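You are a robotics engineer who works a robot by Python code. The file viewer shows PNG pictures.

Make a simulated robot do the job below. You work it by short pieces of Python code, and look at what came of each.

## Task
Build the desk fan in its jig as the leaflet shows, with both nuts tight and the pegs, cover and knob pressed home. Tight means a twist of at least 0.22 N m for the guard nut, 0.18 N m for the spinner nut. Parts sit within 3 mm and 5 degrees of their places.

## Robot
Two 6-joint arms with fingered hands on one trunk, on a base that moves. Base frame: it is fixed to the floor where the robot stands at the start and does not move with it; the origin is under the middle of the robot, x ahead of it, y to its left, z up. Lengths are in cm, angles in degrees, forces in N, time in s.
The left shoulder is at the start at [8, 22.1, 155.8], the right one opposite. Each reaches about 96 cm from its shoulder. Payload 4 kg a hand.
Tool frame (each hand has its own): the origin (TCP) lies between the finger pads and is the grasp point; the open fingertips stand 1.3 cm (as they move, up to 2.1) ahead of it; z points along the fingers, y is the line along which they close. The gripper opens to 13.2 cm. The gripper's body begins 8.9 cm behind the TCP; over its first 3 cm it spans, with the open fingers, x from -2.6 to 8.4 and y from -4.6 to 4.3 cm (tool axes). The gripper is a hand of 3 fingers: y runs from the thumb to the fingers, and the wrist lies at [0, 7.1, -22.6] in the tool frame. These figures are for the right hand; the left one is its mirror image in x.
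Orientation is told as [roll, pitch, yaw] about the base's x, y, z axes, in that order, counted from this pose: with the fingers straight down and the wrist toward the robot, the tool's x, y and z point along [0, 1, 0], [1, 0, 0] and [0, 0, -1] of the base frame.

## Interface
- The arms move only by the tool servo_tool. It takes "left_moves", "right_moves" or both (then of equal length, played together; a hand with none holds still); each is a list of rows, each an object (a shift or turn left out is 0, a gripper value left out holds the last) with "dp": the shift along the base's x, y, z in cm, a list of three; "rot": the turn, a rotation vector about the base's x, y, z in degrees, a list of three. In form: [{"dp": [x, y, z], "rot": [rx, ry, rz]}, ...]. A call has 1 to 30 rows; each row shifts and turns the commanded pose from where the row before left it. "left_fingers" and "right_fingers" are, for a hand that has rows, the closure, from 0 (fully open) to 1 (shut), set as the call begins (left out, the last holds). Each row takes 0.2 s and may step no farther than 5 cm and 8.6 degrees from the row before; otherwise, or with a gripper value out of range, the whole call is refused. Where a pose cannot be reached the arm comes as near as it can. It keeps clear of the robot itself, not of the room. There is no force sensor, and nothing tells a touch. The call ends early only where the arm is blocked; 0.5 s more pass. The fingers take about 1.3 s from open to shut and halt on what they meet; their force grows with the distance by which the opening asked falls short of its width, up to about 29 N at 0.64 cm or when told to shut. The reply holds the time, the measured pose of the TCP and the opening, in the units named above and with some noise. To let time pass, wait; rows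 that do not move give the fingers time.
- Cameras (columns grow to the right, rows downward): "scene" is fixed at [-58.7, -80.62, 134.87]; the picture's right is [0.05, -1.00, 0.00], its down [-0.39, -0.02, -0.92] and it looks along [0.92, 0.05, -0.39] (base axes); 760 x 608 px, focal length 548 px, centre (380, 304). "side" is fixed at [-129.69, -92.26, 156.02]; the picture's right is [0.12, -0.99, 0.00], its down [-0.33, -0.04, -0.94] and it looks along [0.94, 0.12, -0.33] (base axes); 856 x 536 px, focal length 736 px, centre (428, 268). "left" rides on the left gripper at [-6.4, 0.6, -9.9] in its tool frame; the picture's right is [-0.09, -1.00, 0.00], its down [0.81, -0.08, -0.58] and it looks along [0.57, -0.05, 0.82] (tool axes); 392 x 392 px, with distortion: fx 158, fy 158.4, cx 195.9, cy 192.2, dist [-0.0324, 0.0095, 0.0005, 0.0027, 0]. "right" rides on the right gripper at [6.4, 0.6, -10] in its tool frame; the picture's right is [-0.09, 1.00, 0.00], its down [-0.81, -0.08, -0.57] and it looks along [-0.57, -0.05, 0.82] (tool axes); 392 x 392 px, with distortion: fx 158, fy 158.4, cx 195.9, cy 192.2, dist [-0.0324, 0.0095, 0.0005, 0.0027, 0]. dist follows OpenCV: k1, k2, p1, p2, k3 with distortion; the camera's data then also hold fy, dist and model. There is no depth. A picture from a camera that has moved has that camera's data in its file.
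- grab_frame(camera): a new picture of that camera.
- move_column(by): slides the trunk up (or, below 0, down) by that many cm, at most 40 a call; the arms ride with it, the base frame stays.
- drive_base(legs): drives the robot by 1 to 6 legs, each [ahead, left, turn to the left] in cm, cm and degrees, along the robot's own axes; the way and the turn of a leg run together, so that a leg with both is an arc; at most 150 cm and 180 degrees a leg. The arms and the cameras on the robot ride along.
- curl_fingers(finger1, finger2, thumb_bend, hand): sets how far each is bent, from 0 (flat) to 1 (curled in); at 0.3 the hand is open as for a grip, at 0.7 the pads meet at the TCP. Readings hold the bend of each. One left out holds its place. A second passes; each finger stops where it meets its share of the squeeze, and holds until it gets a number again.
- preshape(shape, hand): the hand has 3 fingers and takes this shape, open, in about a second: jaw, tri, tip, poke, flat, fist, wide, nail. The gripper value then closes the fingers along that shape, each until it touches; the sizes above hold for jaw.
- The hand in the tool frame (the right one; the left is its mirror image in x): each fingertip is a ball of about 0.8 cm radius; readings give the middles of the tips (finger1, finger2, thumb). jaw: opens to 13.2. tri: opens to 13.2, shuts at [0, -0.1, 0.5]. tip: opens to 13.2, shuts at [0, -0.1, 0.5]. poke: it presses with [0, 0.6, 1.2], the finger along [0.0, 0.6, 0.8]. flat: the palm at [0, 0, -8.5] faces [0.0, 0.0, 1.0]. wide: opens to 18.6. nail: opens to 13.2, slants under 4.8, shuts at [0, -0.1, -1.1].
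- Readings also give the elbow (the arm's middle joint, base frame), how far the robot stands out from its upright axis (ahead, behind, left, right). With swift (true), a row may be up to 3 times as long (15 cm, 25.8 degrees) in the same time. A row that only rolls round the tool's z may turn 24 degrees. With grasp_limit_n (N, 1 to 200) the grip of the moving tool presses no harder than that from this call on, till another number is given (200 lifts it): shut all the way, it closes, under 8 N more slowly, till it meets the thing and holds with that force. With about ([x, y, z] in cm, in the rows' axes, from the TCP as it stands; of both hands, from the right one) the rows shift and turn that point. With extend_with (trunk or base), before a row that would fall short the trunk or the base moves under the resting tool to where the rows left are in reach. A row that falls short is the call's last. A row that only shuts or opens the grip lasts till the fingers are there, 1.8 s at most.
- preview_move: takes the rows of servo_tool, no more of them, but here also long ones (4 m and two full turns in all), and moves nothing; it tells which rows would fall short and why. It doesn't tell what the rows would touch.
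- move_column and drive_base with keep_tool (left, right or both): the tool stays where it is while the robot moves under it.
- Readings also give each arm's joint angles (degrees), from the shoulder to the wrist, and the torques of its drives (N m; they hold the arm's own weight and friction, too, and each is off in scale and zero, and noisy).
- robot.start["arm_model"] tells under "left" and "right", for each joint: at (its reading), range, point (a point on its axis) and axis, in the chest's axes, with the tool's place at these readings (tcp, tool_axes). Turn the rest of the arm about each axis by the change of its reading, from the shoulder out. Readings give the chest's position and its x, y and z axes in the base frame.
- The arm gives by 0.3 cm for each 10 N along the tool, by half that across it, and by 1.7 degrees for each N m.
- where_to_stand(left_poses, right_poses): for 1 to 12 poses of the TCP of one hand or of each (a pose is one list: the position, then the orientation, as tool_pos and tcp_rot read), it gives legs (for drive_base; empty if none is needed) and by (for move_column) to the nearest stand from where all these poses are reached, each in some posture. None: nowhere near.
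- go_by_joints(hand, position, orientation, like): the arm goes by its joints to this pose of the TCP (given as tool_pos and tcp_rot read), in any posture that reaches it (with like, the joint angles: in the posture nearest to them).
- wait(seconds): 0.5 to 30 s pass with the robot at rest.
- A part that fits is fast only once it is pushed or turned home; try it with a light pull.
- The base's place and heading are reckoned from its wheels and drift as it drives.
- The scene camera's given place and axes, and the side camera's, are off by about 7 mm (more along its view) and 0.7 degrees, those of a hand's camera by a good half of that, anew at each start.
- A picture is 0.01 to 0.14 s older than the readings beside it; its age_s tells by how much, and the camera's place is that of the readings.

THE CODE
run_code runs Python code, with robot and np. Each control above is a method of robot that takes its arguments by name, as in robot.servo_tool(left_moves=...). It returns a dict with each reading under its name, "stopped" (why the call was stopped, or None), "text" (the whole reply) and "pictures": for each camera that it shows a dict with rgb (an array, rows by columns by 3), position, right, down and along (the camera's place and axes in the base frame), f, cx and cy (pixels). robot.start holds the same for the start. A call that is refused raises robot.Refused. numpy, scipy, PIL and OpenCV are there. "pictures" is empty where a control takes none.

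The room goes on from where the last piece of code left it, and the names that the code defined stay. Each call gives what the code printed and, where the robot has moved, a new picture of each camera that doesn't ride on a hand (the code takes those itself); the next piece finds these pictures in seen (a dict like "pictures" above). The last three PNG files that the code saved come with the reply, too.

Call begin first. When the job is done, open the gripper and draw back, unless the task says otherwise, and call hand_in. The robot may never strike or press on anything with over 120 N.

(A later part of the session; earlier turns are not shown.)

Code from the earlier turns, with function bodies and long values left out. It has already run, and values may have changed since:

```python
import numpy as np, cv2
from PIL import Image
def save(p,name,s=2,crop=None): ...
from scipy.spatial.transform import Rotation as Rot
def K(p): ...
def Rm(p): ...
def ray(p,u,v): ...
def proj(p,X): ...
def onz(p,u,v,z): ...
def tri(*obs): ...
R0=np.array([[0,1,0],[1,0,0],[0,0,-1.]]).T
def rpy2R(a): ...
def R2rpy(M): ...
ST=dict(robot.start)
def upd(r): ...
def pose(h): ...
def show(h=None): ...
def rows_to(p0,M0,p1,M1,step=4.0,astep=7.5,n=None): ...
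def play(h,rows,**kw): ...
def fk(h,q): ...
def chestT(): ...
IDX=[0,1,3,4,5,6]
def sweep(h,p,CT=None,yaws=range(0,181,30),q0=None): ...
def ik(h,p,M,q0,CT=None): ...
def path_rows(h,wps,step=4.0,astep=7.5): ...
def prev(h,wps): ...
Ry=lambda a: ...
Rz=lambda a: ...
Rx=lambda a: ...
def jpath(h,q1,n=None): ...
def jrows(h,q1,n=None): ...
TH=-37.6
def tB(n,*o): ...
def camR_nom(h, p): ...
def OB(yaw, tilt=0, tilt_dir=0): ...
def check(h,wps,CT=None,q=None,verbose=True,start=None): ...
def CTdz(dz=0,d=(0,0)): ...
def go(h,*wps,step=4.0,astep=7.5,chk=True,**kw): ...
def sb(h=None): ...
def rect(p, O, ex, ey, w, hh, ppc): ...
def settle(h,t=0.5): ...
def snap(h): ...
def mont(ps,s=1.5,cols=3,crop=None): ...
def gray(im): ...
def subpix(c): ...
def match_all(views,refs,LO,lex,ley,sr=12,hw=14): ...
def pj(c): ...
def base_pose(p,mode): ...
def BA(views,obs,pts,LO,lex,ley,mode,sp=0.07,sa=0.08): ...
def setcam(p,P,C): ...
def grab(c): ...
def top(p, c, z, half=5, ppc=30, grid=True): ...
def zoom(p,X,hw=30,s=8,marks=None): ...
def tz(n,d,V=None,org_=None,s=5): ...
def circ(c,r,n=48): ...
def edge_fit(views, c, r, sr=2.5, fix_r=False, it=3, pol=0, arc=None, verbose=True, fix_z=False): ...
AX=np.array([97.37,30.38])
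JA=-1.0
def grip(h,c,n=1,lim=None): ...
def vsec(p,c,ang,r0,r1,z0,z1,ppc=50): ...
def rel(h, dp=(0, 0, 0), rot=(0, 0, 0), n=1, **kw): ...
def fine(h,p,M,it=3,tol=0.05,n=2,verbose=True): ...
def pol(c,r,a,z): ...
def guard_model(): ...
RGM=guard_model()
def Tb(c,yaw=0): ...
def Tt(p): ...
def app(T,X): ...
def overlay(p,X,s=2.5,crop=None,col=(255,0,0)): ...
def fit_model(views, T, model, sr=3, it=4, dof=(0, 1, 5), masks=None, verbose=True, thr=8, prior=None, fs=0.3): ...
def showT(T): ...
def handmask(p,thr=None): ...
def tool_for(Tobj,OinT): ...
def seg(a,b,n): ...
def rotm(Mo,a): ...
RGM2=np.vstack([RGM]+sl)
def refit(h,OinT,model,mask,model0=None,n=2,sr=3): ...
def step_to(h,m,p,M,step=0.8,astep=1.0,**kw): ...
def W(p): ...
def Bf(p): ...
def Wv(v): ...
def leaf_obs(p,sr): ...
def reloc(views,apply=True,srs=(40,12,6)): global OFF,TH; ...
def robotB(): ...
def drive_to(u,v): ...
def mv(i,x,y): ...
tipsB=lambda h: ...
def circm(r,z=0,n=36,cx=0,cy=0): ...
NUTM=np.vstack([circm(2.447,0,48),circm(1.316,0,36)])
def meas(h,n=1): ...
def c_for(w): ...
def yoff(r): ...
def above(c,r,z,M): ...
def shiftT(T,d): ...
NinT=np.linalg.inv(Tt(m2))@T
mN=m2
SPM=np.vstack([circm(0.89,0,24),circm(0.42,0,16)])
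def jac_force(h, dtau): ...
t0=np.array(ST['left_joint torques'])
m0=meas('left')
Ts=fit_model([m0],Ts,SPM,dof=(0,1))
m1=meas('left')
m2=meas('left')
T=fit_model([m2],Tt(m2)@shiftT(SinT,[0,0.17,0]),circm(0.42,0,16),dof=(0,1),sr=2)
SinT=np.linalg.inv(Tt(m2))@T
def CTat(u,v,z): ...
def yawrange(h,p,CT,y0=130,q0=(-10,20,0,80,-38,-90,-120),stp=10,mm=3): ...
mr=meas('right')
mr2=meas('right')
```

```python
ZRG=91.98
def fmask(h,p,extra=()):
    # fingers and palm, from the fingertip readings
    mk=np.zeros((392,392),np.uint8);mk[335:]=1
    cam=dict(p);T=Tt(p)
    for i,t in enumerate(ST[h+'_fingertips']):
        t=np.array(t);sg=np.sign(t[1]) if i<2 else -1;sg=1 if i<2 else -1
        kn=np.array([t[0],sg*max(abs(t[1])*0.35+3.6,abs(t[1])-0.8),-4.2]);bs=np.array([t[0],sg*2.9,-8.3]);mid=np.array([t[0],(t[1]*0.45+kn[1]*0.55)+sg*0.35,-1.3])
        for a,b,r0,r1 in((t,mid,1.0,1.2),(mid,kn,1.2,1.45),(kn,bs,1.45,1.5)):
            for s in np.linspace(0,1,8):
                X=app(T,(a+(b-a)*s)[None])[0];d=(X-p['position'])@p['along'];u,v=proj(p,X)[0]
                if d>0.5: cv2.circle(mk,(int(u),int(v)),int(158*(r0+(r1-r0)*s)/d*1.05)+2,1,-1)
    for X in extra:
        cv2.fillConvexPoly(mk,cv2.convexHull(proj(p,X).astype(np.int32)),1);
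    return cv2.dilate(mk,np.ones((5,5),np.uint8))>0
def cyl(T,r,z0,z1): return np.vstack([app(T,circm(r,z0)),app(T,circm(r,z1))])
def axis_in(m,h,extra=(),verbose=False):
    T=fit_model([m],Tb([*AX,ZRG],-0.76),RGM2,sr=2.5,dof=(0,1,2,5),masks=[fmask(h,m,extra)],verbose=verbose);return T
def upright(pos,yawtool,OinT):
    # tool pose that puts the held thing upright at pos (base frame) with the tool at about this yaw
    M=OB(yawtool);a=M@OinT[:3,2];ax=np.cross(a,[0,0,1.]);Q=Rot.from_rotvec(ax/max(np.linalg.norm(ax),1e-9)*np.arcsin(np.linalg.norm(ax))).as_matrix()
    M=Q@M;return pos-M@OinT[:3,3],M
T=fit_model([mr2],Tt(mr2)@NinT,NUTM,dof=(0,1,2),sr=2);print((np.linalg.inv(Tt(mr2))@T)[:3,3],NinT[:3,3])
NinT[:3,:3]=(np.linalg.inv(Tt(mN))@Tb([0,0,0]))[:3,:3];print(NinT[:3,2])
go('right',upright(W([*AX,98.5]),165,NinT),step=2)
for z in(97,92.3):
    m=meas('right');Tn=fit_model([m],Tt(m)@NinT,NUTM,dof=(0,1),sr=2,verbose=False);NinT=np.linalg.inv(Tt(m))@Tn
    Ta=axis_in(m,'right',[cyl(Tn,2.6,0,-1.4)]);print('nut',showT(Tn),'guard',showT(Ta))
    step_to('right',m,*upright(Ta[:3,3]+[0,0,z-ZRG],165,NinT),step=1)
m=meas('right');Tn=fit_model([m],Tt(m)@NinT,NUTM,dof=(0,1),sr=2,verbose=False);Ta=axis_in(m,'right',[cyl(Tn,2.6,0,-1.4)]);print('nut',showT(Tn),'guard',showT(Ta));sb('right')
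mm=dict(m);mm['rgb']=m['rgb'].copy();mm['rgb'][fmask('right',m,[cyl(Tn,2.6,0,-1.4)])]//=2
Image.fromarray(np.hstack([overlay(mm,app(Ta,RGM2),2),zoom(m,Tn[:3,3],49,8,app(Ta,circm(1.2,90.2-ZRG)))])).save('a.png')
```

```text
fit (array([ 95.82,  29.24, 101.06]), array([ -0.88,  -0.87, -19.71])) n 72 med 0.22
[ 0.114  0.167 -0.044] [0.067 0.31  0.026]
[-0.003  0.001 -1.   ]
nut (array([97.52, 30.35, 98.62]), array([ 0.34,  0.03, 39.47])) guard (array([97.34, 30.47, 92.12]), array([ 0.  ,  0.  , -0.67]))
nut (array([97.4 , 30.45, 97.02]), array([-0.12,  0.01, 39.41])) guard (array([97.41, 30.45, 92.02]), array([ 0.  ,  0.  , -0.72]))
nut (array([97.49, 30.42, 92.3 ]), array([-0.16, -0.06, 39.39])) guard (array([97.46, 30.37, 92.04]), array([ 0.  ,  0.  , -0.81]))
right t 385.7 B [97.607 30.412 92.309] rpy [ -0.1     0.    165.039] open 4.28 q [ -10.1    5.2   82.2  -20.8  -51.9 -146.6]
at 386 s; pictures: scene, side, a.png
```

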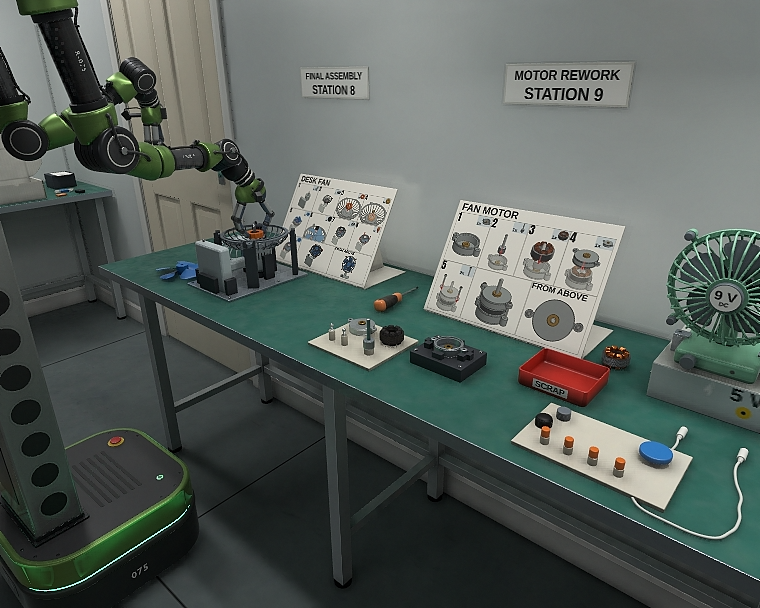

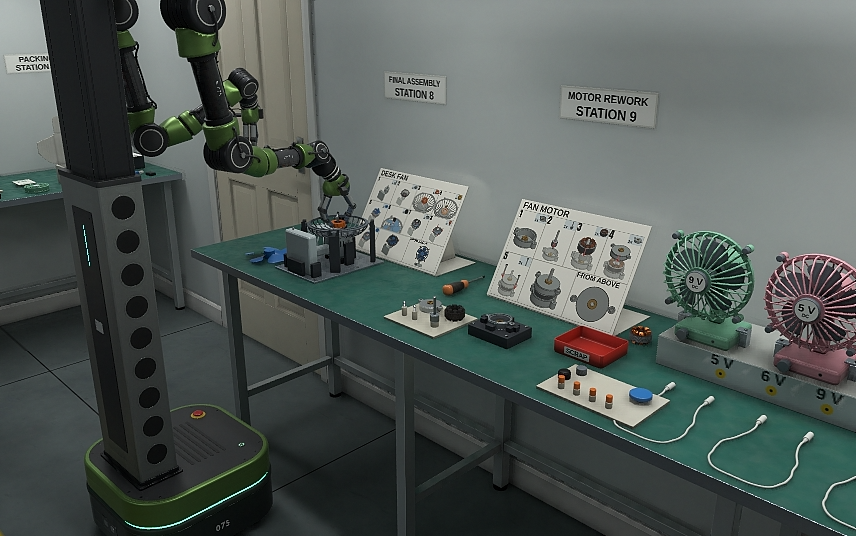

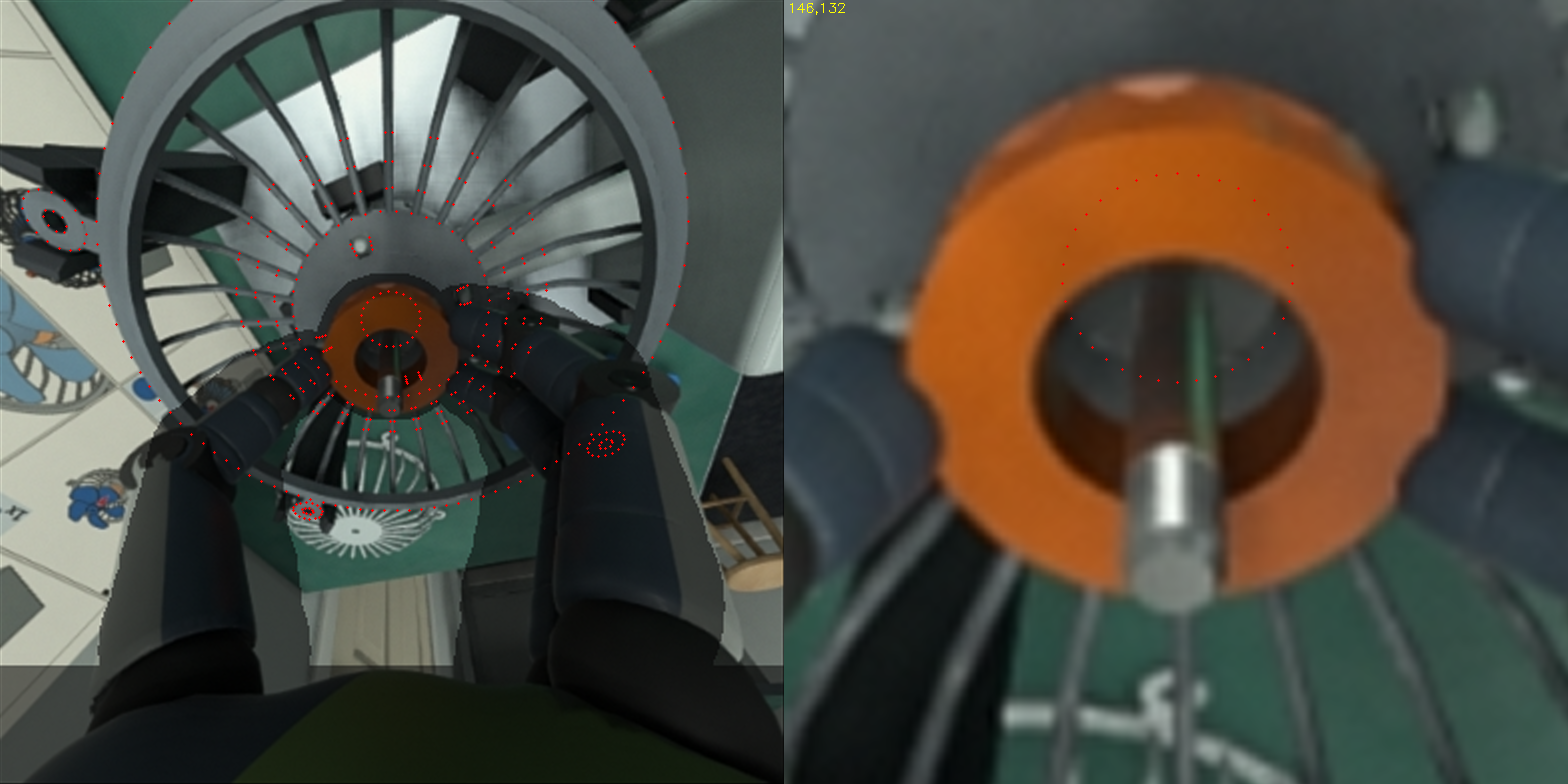

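```python
def jac(h):
    q=np.array(ST[h+'_joint angles'],float);CT=chestT();T0=CT@fk(h,q);J=[]
    for i in IDX:
        q2=q.copy();q2[i]+=0.1;T1=CT@fk(h,q2);J.append(np.r_[(T1[:3,3]-T0[:3,3])/100,Rot.from_matrix(T1[:3,:3]@T0[:3,:3].T).as_rotvec()]/np.radians(0.1))
    return np.array(J)
def tq(h,n=3):
    a=[]
    for i in range(n): settle(h);a.append(ST[h+'_joint torques'])
    return np.mean(a,0)
def wrench(h,dt):
    # force (bench axes) and moment about vertical that the room puts on the hand
    J=jac(h)[:,[0,1,2,5]];w=1/np.array([.4,.5,.35,.07,.07,.05]);x=-np.linalg.lstsq(J*w[:,None],np.array(dt)[IDX]*w,rcond=None)[0]
    return np.r_[Rz(-TH)@x[:3],x[3]].round(2)
def look(h,OinT,model,ext,dof=(0,1)):
    m=meas(h);Tn=fit_model([m],Tt(m)@OinT,model,dof=dof,sr=2,verbose=False);Ta=axis_in(m,h,[cyl(Tn,*ext)])
    d=Rz(-TH)@(Tn[:3,3]-Ta[:3,3])+[0,0,ZRG];return m,Tn,Ta,d
step_to('right',m,*upright(Ta[:3,3]+[0,0,91.9-ZRG],165,NinT),step=0.3)
print([ (settle('right'),ST['right_joint torques'])[1] for i in range(3)])
t0=tq('right')
for i in range(12):
    rel('right',[0,0,-0.15]);m,Tn,Ta,d=look('right',NinT,NUTM,(2.6,0,-1.4));w=wrench('right',tq('right',2)-t0);print(i,d,(np.linalg.inv(Tt(m))@Tn)[:3,3],w)
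    if w[2]>3: break
save(zoom(m,Tn[:3,3],49,8),'a.png',1)
```

```text
[[-0.38, 11.12, -1.9, 7.78, -0.18, 0.36, -0.18], [0.27, 11.29, -2.19, 7.24, -0.1, 0.43, -0.15], [-0.16, 11.13, -1.98, 7.21, -0.24, 0.39, -0.06]]
0 [ 0.018 -0.097 91.79 ] [0.103 0.165 0.026] [0.25 0.11 0.1  0.  ]
1 [-0.026 -0.076 91.614] [0.101 0.168 0.026] [0.01 0.07 0.05 0.04]
2 [ 0.005 -0.145 91.535] [0.104 0.165 0.026] [-0.15 -0.04 -0.07 -0.05]
3 [ 0.039 -0.064 91.363] [0.103 0.165 0.026] [ 0.14 -0.18  0.23 -0.03]
4 [ 0.026 -0.019 91.26 ] [0.082 0.194 0.026] [-0.92  1.27  2.03 -0.02]
5 [ 0.028 -0.014 91.241] [0.073 0.198 0.026] [-1.2   1.3   3.61 -0.02]
at 401 s; pictures: scene, side, a.png
```

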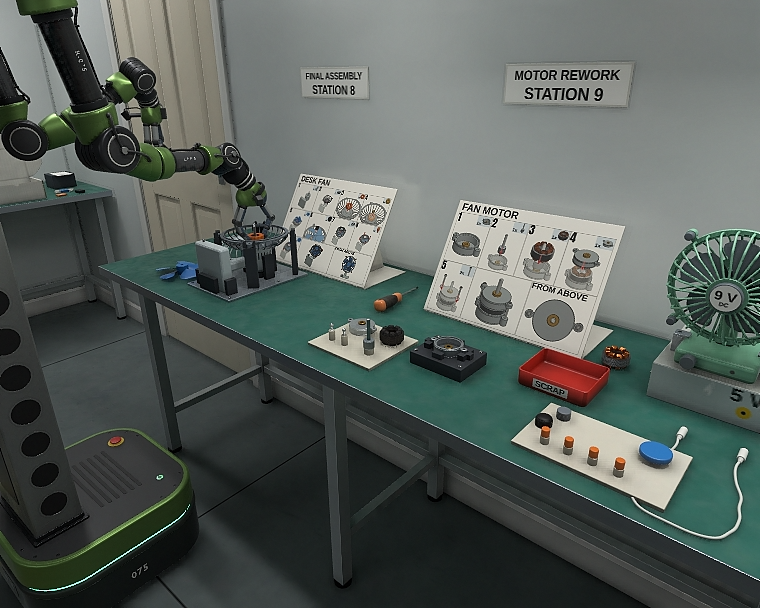

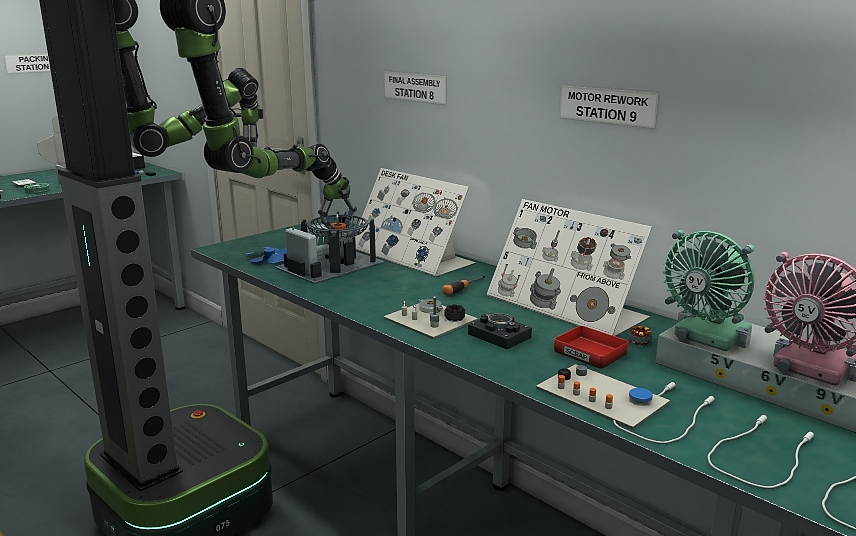

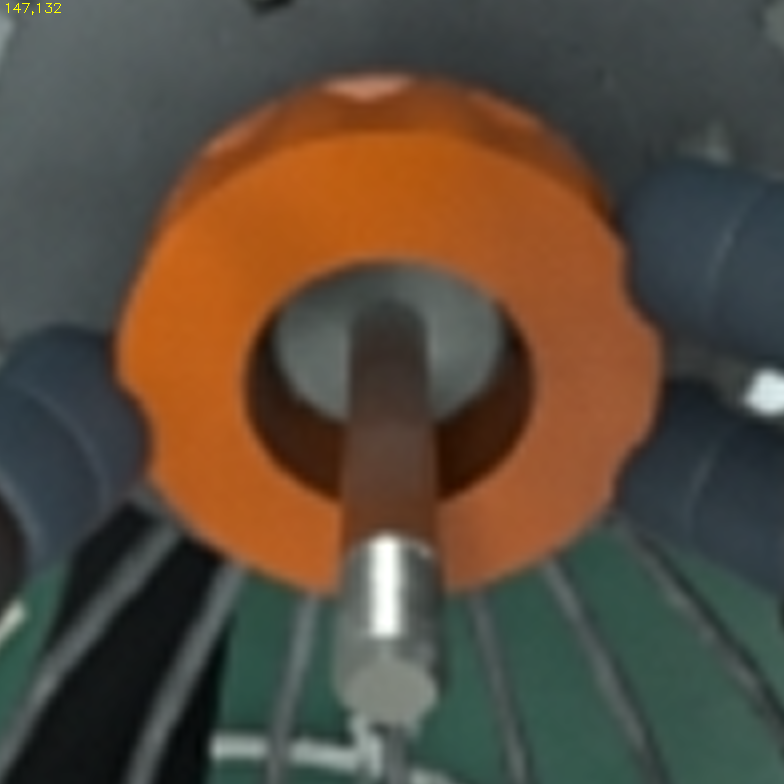

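```python
def turn(h,OinT,ang,dz=0,astep=7,**kw):
    n=int(np.ceil(abs(ang)/astep));M=pose(h)[1]
    return play(h,[{'dp':[0,0,dz/n],'rot':[0,0,ang/n]}]*n,about=(M@OinT[:3,3]).tolist(),**kw)
NinT=np.linalg.inv(Tt(m))@Tn
print(yawrange('right',W([*AX,90.5]),chestT()))
rel('right',[-0.05,0.06,0])
ims=[]
for i in range(3):
    turn('right',NinT,-35,-0.03);m,Tn,Ta,d=look('right',NinT,NUTM,(2.6,0,-1.4),dof=(0,1));print(d,(np.linalg.inv(Tt(m))@Tn)[:3,3],ST['right_joint torques'],ST['right_opening']);ims.append(zoom(m,Tn[:3,3],49,6))
sb('right')
Image.fromarray(mont(ims,1,3)).save('a.png')
```

```text
[180, -160]
[ 0.027 -0.014 91.193] [0.069 0.199 0.026] [0.51, 9.3, -1.4, 5.24, -0.2, -0.4, -0.17] 4.24
[ 0.025 -0.028 91.176] [0.066 0.183 0.026] [-0.95, 11.74, -1.13, 4.95, 0.27, -0.7, -0.33] 4.24
[ 0.014 -0.014 91.14 ] [0.067 0.199 0.026] [-0.25, 13.13, -1.53, 4.71, 0.34, -0.6, -0.41] 4.24
right t 407.6 B [97.422 30.098 91.099] rpy [-0.2   -0.4   60.039] open 4.24 q [ -12.1   24.9   52.8  -29.  -104.9  -47.8]
at 408 s; pictures: scene, side, a.png
```

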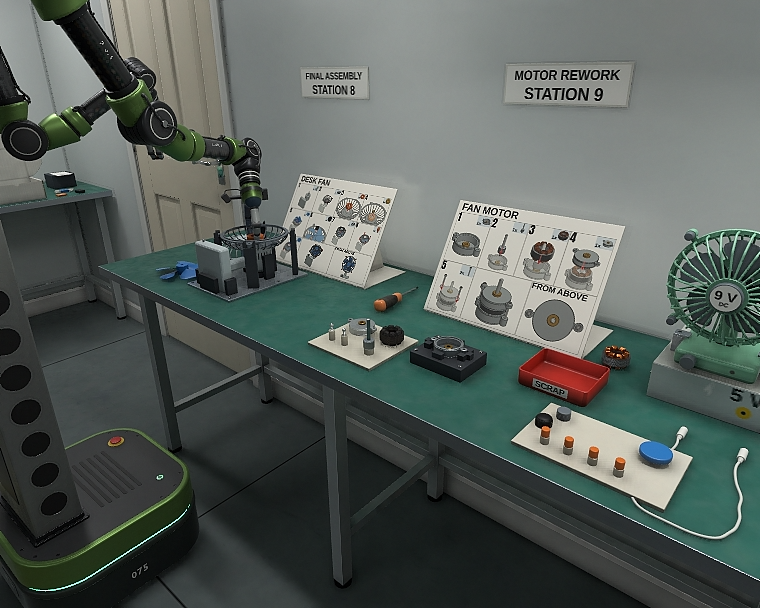

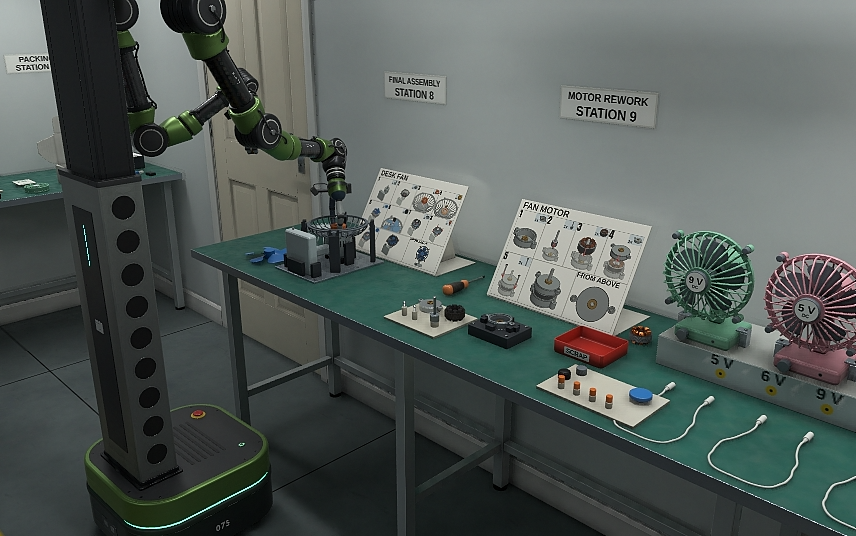

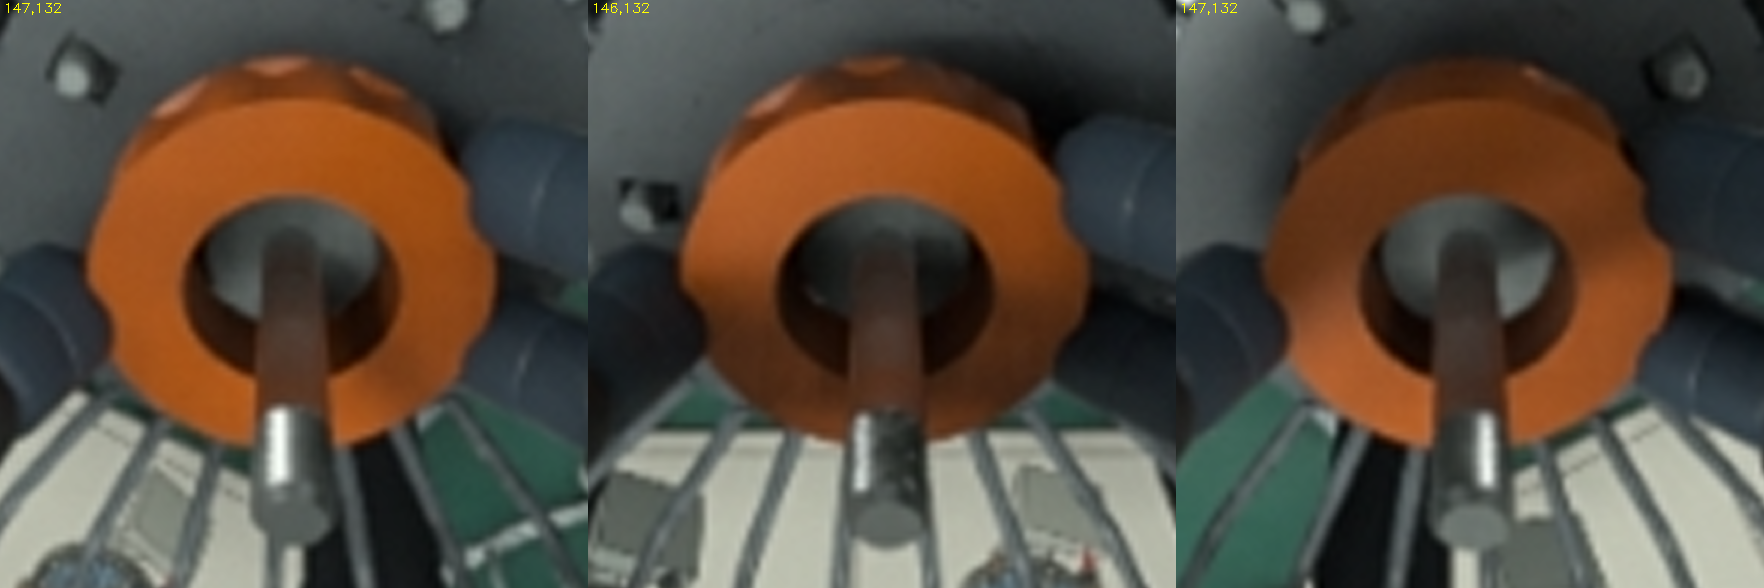

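```python
print([l for l in ST['text'].split('\n') if 'allow' in l])
ims=[]
for i in range(6):
    r=turn('right',NinT,-35,-0.03);m,Tn,Ta,d=look('right',NinT,NUTM,(2.6,0,-1.4),dof=(0,1));print(d,(np.linalg.inv(Tt(m))@Tn)[:3,3],ST['right_joint torques'],ST['right_opening'],np.array(ST['right_joint angles'])[IDX],R2rpy(Rz(-TH)@m['tM']));ims.append(zoom(m,Tn[:3,3],49,6))
    if r['stopped']:break
Image.fromarray(mont(ims[1::2] or ims,1,3)).save('a.png')
```

```text
[]
[ 0.024 -0.053 91.073] [0.041 0.238 0.026] [-1.01, 14.03, -1.77, 3.51, 0.69, -0.84, -0.44] 4.32 [  -8.3   29.9   44.6  -11.  -112.5  -16.6] [-0.103 -0.39  25.027]
[ 0.018 -0.081 91.049] [0.039 0.255 0.026] [-2.05, 13.58, -1.6, 4.51, 0.97, -0.45, -0.44] 4.33 [  -4.    30.    44.4   10.  -112.6   15.6] [ -0.173  -0.308 -10.112]
[-0.02  -0.029 90.968] [0.027 0.267 0.026] [-1.68, 13.16, -1.74, 4.64, 0.81, 0.25, -0.39] 4.36 [  -0.3   25.3   51.9   28.2 -105.2   46.7] [ -0.277  -0.354 -45.06 ]
[-0.036  0.007 90.945] [0.047 0.261 0.026] [-1.3, 11.47, -1.6, 4.72, 0.81, -0.05, -0.24] 4.36 [  2.   17.7  63.3  39.  -90.1  75.8] [ -0.098  -0.095 -80.199]
[-0.005  0.027 90.92 ] [0.048 0.246 0.026] [-0.12, 10.92, -1.48, 5.35, 0.39, 0.51, -0.27] 4.33 [  1.2  10.6  73.2  38.2 -69.4 105.4] [  -0.001   -0.28  -115.097]
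[-0.01   0.03  90.887] [0.068 0.268 0.026] [-0.68, 9.06, -1.92, 5.83, 0.39, 0.27, -0.05] 4.33 [ -2.7   5.9  79.1  21.7 -50.3 144.8] [  -0.033   -0.259 -150.032]
at 420 s; pictures: scene, side, a.png
```

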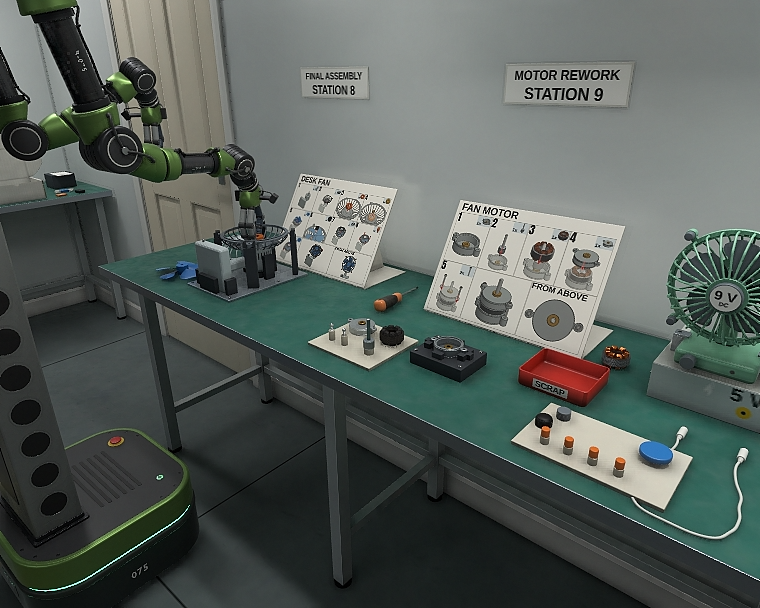

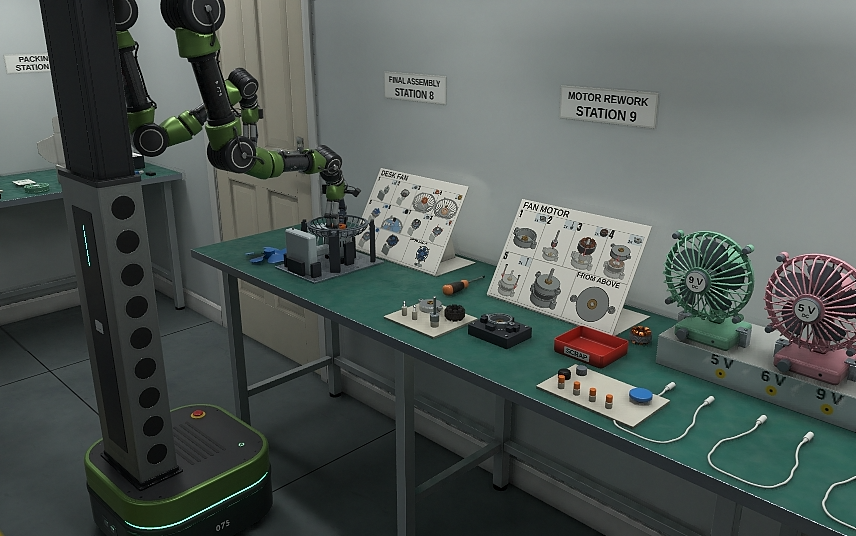

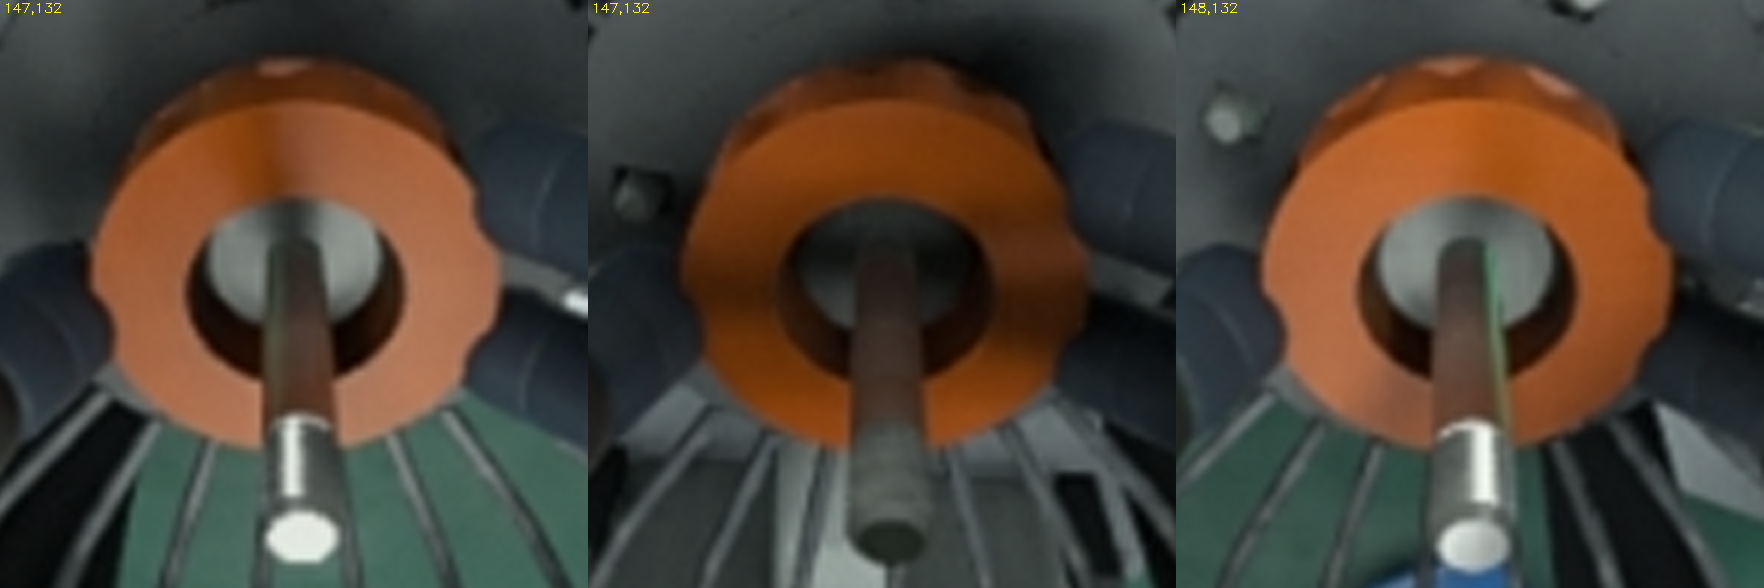

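```python
t1=tq('right');grip('right',c_for(6.0));t0=tq('right');print('load at end',wrench('right',t1-t0))
def tool_on_axis(Ta,z,yaw,off):
    M=OB(yaw);return Ta[:3,3]+[0,0,z-ZRG]-M@np.array([off[0],off[1],0]),M
def free_fit(h,model,z,ext,dof=(2,)):
    m=meas(h);T0=Tb([*AX,z]);Ta=axis_in(m,h,[cyl(T0,*ext)]);T0[:3,3]=Ta[:3,3]+[0,0,z-ZRG]
    Tn=fit_model([m],T0,model,dof=dof,sr=2,verbose=False);return m,Tn,Ta,Rz(-TH)@(Tn[:3,3]-Ta[:3,3])+[0,0,ZRG]
m,Tn,Ta,d=free_fit('right',NUTM,90.88,(2.6,0,-1.4));print('free nut',d)
NOFF=np.array([0.05,0.23,0]);NA=np.eye(4);NA[:3,3]=NOFF
BASE={}
rel('right',[0,0,0.15])
for i in range(9):
    turn('right',NA,35);BASE[-115+35*i]=tq('right',2)
m,Tn,Ta,d=free_fit('right',NUTM,d[2],(2.6,0,-1.4));print('free nut',d);sb('right')
step_to('right',m,*tool_on_axis(Ta,d[2]+0.08,165,NOFF));t0=tq('right')
grip('right',1.0,lim=15);print(wrench('right',tq('right')-t0),ST['right_opening'],ST['right_fingertips'])
NinT[:3,3]=[0.05,0.23,0.08];ims=[]
for i in range(9):
    r=turn('right',NinT,-35,-0.039);m,Tn,Ta,d=look('right',NinT,NUTM,(2.6,0,-1.4),dof=(0,1));y=130-35*i
    w=wrench('right',tq('right',2)-BASE[y]) if y in BASE else None
    print(y,d,(np.linalg.inv(Tt(m))@Tn)[:3,3],w);ims.append(zoom(m,Tn[:3,3],49,6))
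    if r['stopped'] or (w is not None and (abs(w[3])>0.3 or np.abs(w[:3]).max()>12)):break
Image.fromarray(mont(ims[::4],1,3)).save('a.png')
```

```text
load at end [-1.45 -1.48  6.87 -0.  ]
free nut [ 0.     0.    90.999]
free nut [ 0.     0.    91.012]
right t 448.9 B [97.513 30.465 90.829] rpy [ -0.3    -0.3   164.839] open 5.92 q [  -9.8    5.6   79.2  -21.1  -49.9 -145.5]
[-0.22  0.04 -0.61 -0.02] 4.25 [[1.21, 2.98, 0.54], [-1.23, 2.88, 0.48], [-0.09, -2.91, 0.3]]
130 [ 0.035  0.009 90.889] [0.014 0.224 0.08 ] [1.86 1.12 0.08 0.02]
95 [ 0.042 -0.008 90.867] [0.002 0.241 0.08 ] [ 4.42  0.43 -1.63 -0.  ]
60 [ 0.026 -0.007 90.839] [0.008 0.259 0.08 ] [ 4.77 -0.3  -1.66 -0.06]
25 [ 0.021 -0.044 90.817] [0.008 0.246 0.08 ] [ 3.05 -1.46 -1.29  0.01]
-10 [-0.08  -0.161 90.806] [-0.003  0.266  0.08 ] [ 4.18 -2.67  1.07  0.11]
-45 [-0.044 -0.002 90.716] [0.004 0.256 0.08 ] [ 1.63 -2.32  0.31 -0.02]
-80 [-0.045  0.023 90.698] [0.025 0.269 0.08 ] [ 2.3  -3.35  2.81  0.04]
-115 [-0.022  0.049 90.661] [0.02  0.245 0.08 ] [ 1.13 -2.76  1.52  0.05]
-150 [ 0.012  0.054 90.622] [0.03  0.226 0.08 ] None
at 480 s; pictures: scene, side, a.png
```

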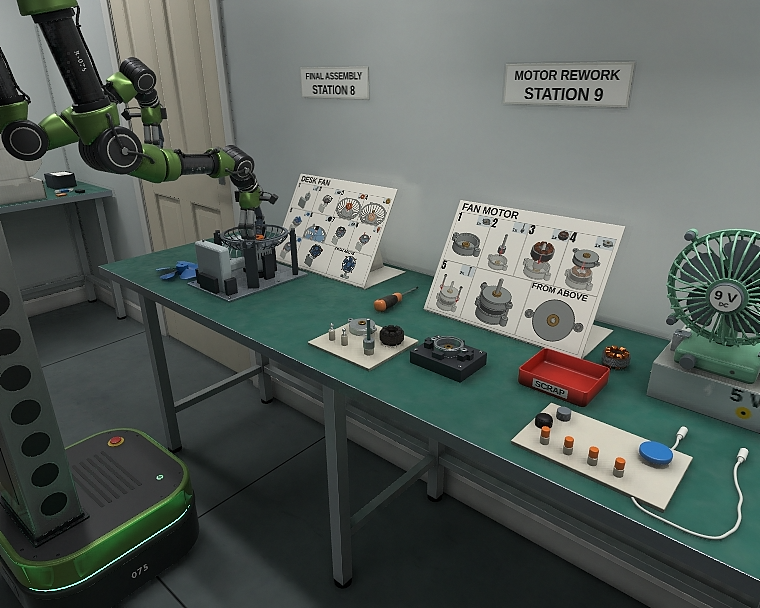

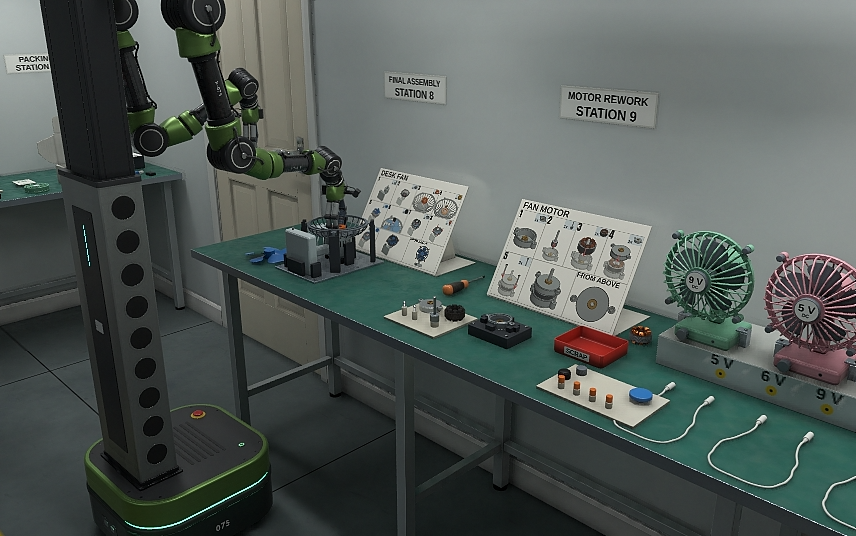

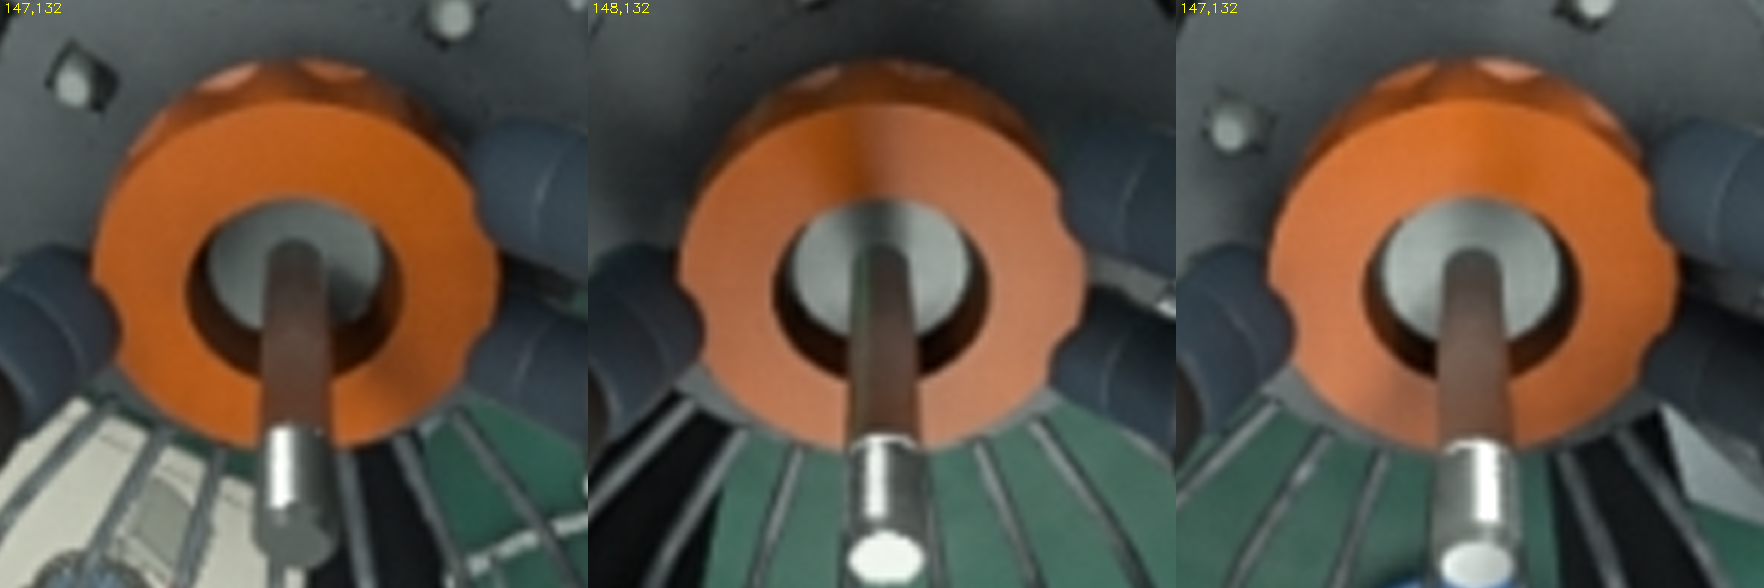

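```python
def nut_stroke(zguess,hi=0.18,lim=15,stop=0.3,stp=35):
    global NinT,m,Tn
    grip('right',c_for(6.0));rel('right',[0,0,0.15]);BASE={}
    y=int(round(R2rpy(Rz(-TH)@pose('right')[1])[2]/5)*5)
    BASE[y]=tq('right',2)
    while y<165:
        s=min(35,165-y);turn('right',NA,s);y+=s;BASE[y]=tq('right',2)
    m,Tn,Ta,d=free_fit('right',NUTM,zguess,(2.6,0,-1.4));print('free nut',d)
    step_to('right',m,*tool_on_axis(Ta,d[2]+hi,165,NOFF));BASE[165]=tq('right')
    ys=sorted(BASE);bs=np.array([BASE[k] for k in ys])
    base=lambda y:np.array([np.interp(y,ys,bs[:,j]) for j in range(7)])
    grip('right',1.0,lim=lim);print(wrench('right',tq('right')-base(165)),ST['right_opening'])
    NinT[:3,3]=[0.02,0.24,hi];ims=[]
    while y-stp>=-150:
        r=turn('right',NinT,-stp,-0.35*stp/360);y-=stp;m,Tn,Ta,d=look('right',NinT,NUTM,(2.6,0,-1.4),dof=(0,1))
        w=wrench('right',tq('right',3)-base(y));print(y,d,w,round(R2rpy(Rz(-TH)@m['tM'])[2],1),ST['right_opening']);ims.append(zoom(m,Tn[:3,3],49,6))
        if r['stopped'] or abs(w[3])>stop or np.abs(w[:3]).max()>12:break
    Image.fromarray(mont([ims[0],ims[len(ims)//2],ims[-1]],1,3)).save('a.png')
    return base,y
base,y=nut_stroke(90.7)
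```

```text
free nut [ 0.     0.    90.748]
[ 1.36  0.56 -0.38  0.07] 4.32
130 [ 0.001 -0.012 90.698] [ 3.72  0.47 -1.51  0.02] 129.9 4.27
95 [ 0.004 -0.016 90.675] [ 4.78 -0.33 -1.04 -0.05] 95.0 4.27
60 [ 0.011 -0.016 90.623] [ 5.07 -2.29 -0.62  0.02] 59.9 4.27
25 [ 0.012 -0.042 90.605] [ 4.69 -4.3   1.85 -0.06] 24.8 4.26
-10 [-0.002 -0.041 90.594] [ 3.08 -5.03  2.18 -0.07] -10.2 4.21
-45 [-0.005  0.002 90.528] [ 1.47 -4.9   0.88 -0.  ] -45.0 4.25
-80 [-0.02   0.013 90.502] [-0.29 -2.42  1.15 -0.01] -80.0 4.27
-115 [-0.001  0.017 90.453] [-0.   -2.78  1.91 -0.06] -114.9 4.26
-150 [ 0.003  0.031 90.399] [-1.78 -1.82  2.69  0.06] -149.9 4.31
at 545 s; pictures: scene, side, a.png
```

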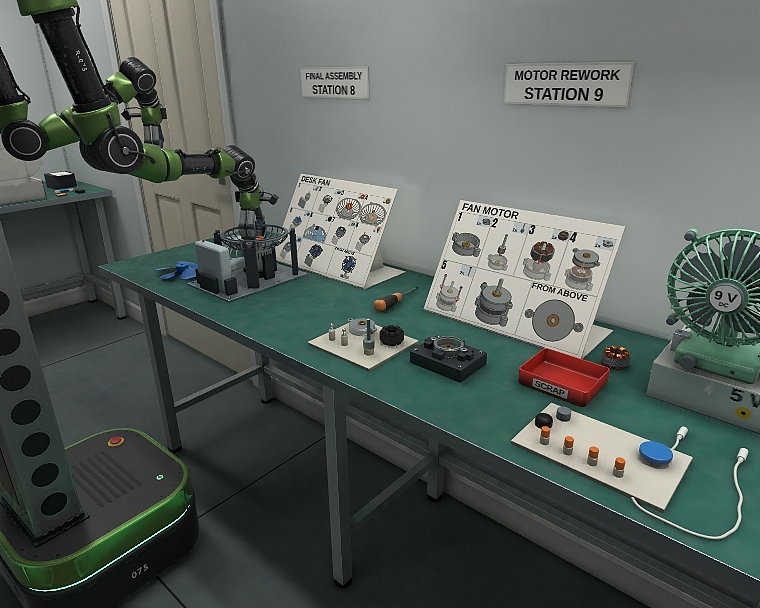

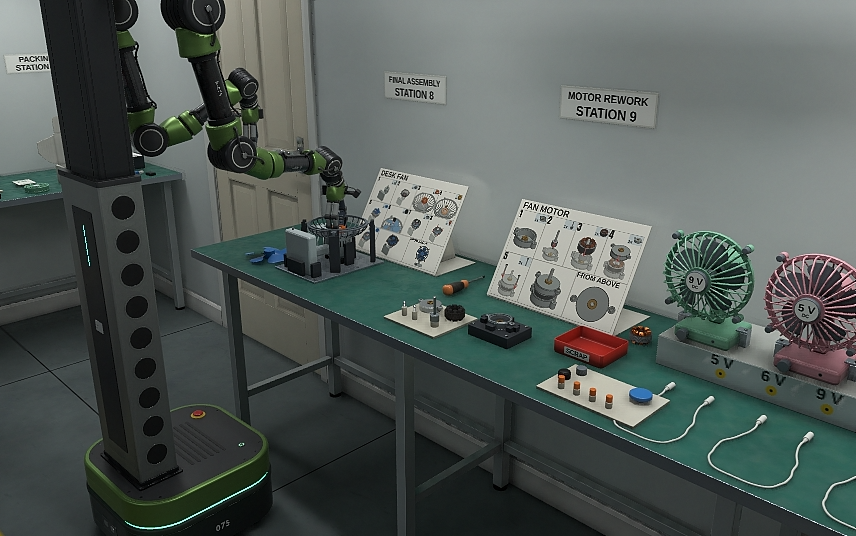

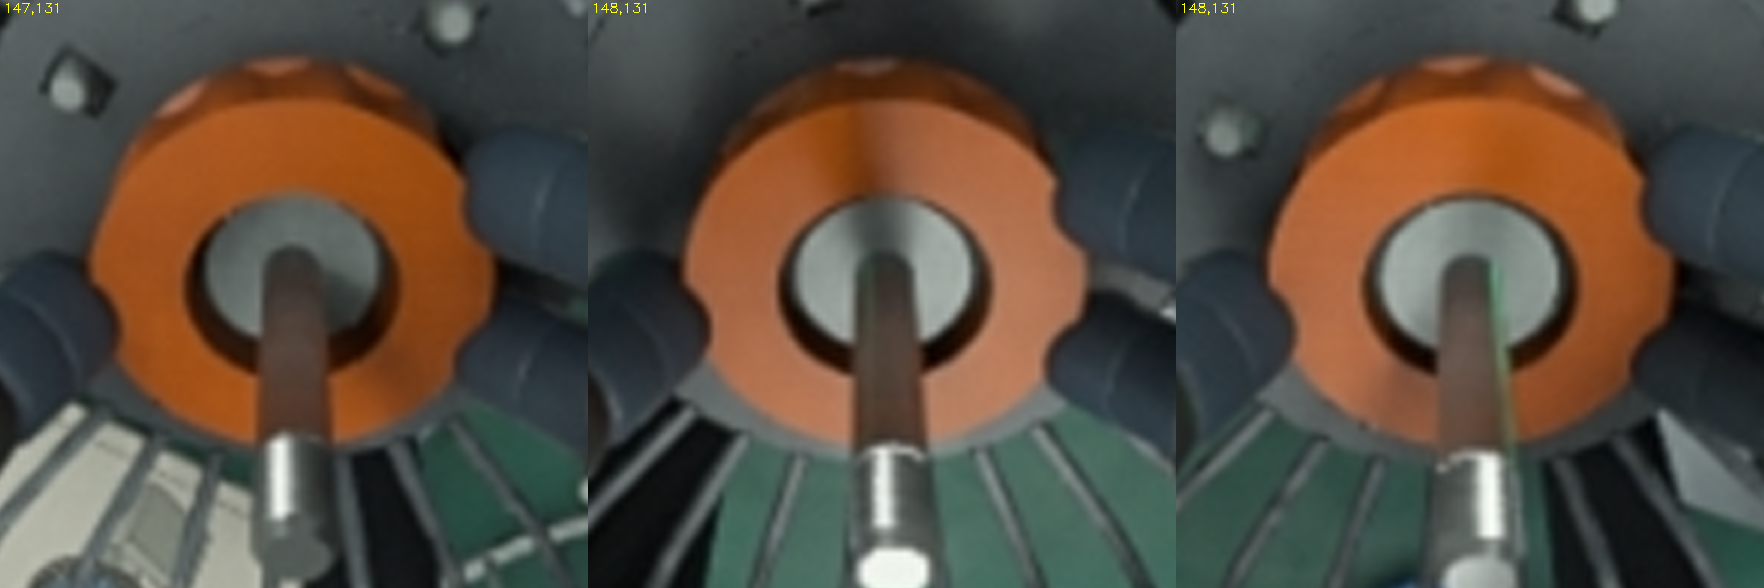

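```python
base,y=nut_stroke(90.45,hi=0.22,stop=0.2,stp=15)
```

```text
free nut [ 0.     0.    90.499]
[ 0.54 -0.45 -0.88 -0.02] 4.19
150 [ 0.003 -0.023 90.488] [ 1.45 -0.25 -0.21  0.08] 150.1 4.25
135 [-0.011 -0.022 90.478] [-0.    1.29 -1.02  0.02] 135.2 4.18
120 [-0.014 -0.016 90.481] [ 1.82 -0.66 -1.35 -0.03] 120.1 4.18
105 [-0.016 -0.01  90.472] [ 3.72  0.67 -0.53 -0.06] 105.0 4.18
90 [-0.018 -0.015 90.459] [ 4.39  1.07 -0.8   0.  ] 89.9 4.18
75 [-0.033  0.007 90.442] [ 4.66 -1.29 -0.75 -0.04] 75.1 4.18
60 [-0.031  0.012 90.443] [ 4.46 -0.69 -2.22 -0.01] 59.8 4.16
45 [-0.011  0.015 90.413] [ 4.02 -2.   -0.32 -0.04] 44.8 4.16
30 [-0.027  0.025 90.404] [ 3.63 -2.87 -0.49 -0.07] 30.2 4.16
15 [ 0.009  0.044 90.448] [ 4.76 -3.8  -2.85 -0.06] 14.6 4.12
0 [ 0.086 -0.04  90.628] [ 3.78 -2.01 -3.03 -0.03] -0.1 4.11
-15 [ 0.021  0.053 90.406] [ 4.74 -3.4  -2.83  0.01] -15.1 4.14
-30 [ 0.029  0.041 90.393] [ 2.54 -3.17 -2.92  0.06] -29.8 4.14
-45 [ 0.043  0.035 90.385] [ 2.42 -3.18 -3.28  0.02] -45.1 4.14
-60 [ 0.05   0.024 90.385] [ 3.82 -3.54 -2.64 -0.02] -60.0 4.13
-75 [ 0.048  0.012 90.393] [ 3.3  -3.16 -3.24  0.02] -75.1 4.13
-90 [ 0.064 -0.007 90.366] [ 1.8  -2.57 -2.29  0.06] -90.1 4.13
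-105 [ 0.073 -0.029 90.358] [-0.97 -2.58 -2.9  -0.02] -105.0 4.12
-120 [ 0.06  -0.025 90.355] [-1.01 -2.24 -3.39  0.  ] -120.1 4.12
-135 [ 0.045 -0.06  90.35 ] [-1.31 -2.03 -4.41  0.04] -135.2 4.12
-150 [ 0.031 -0.061 90.355] [-0.66 -2.42 -5.12  0.05] -149.8 4.12
at 645 s; pictures: scene, side, a.png
```

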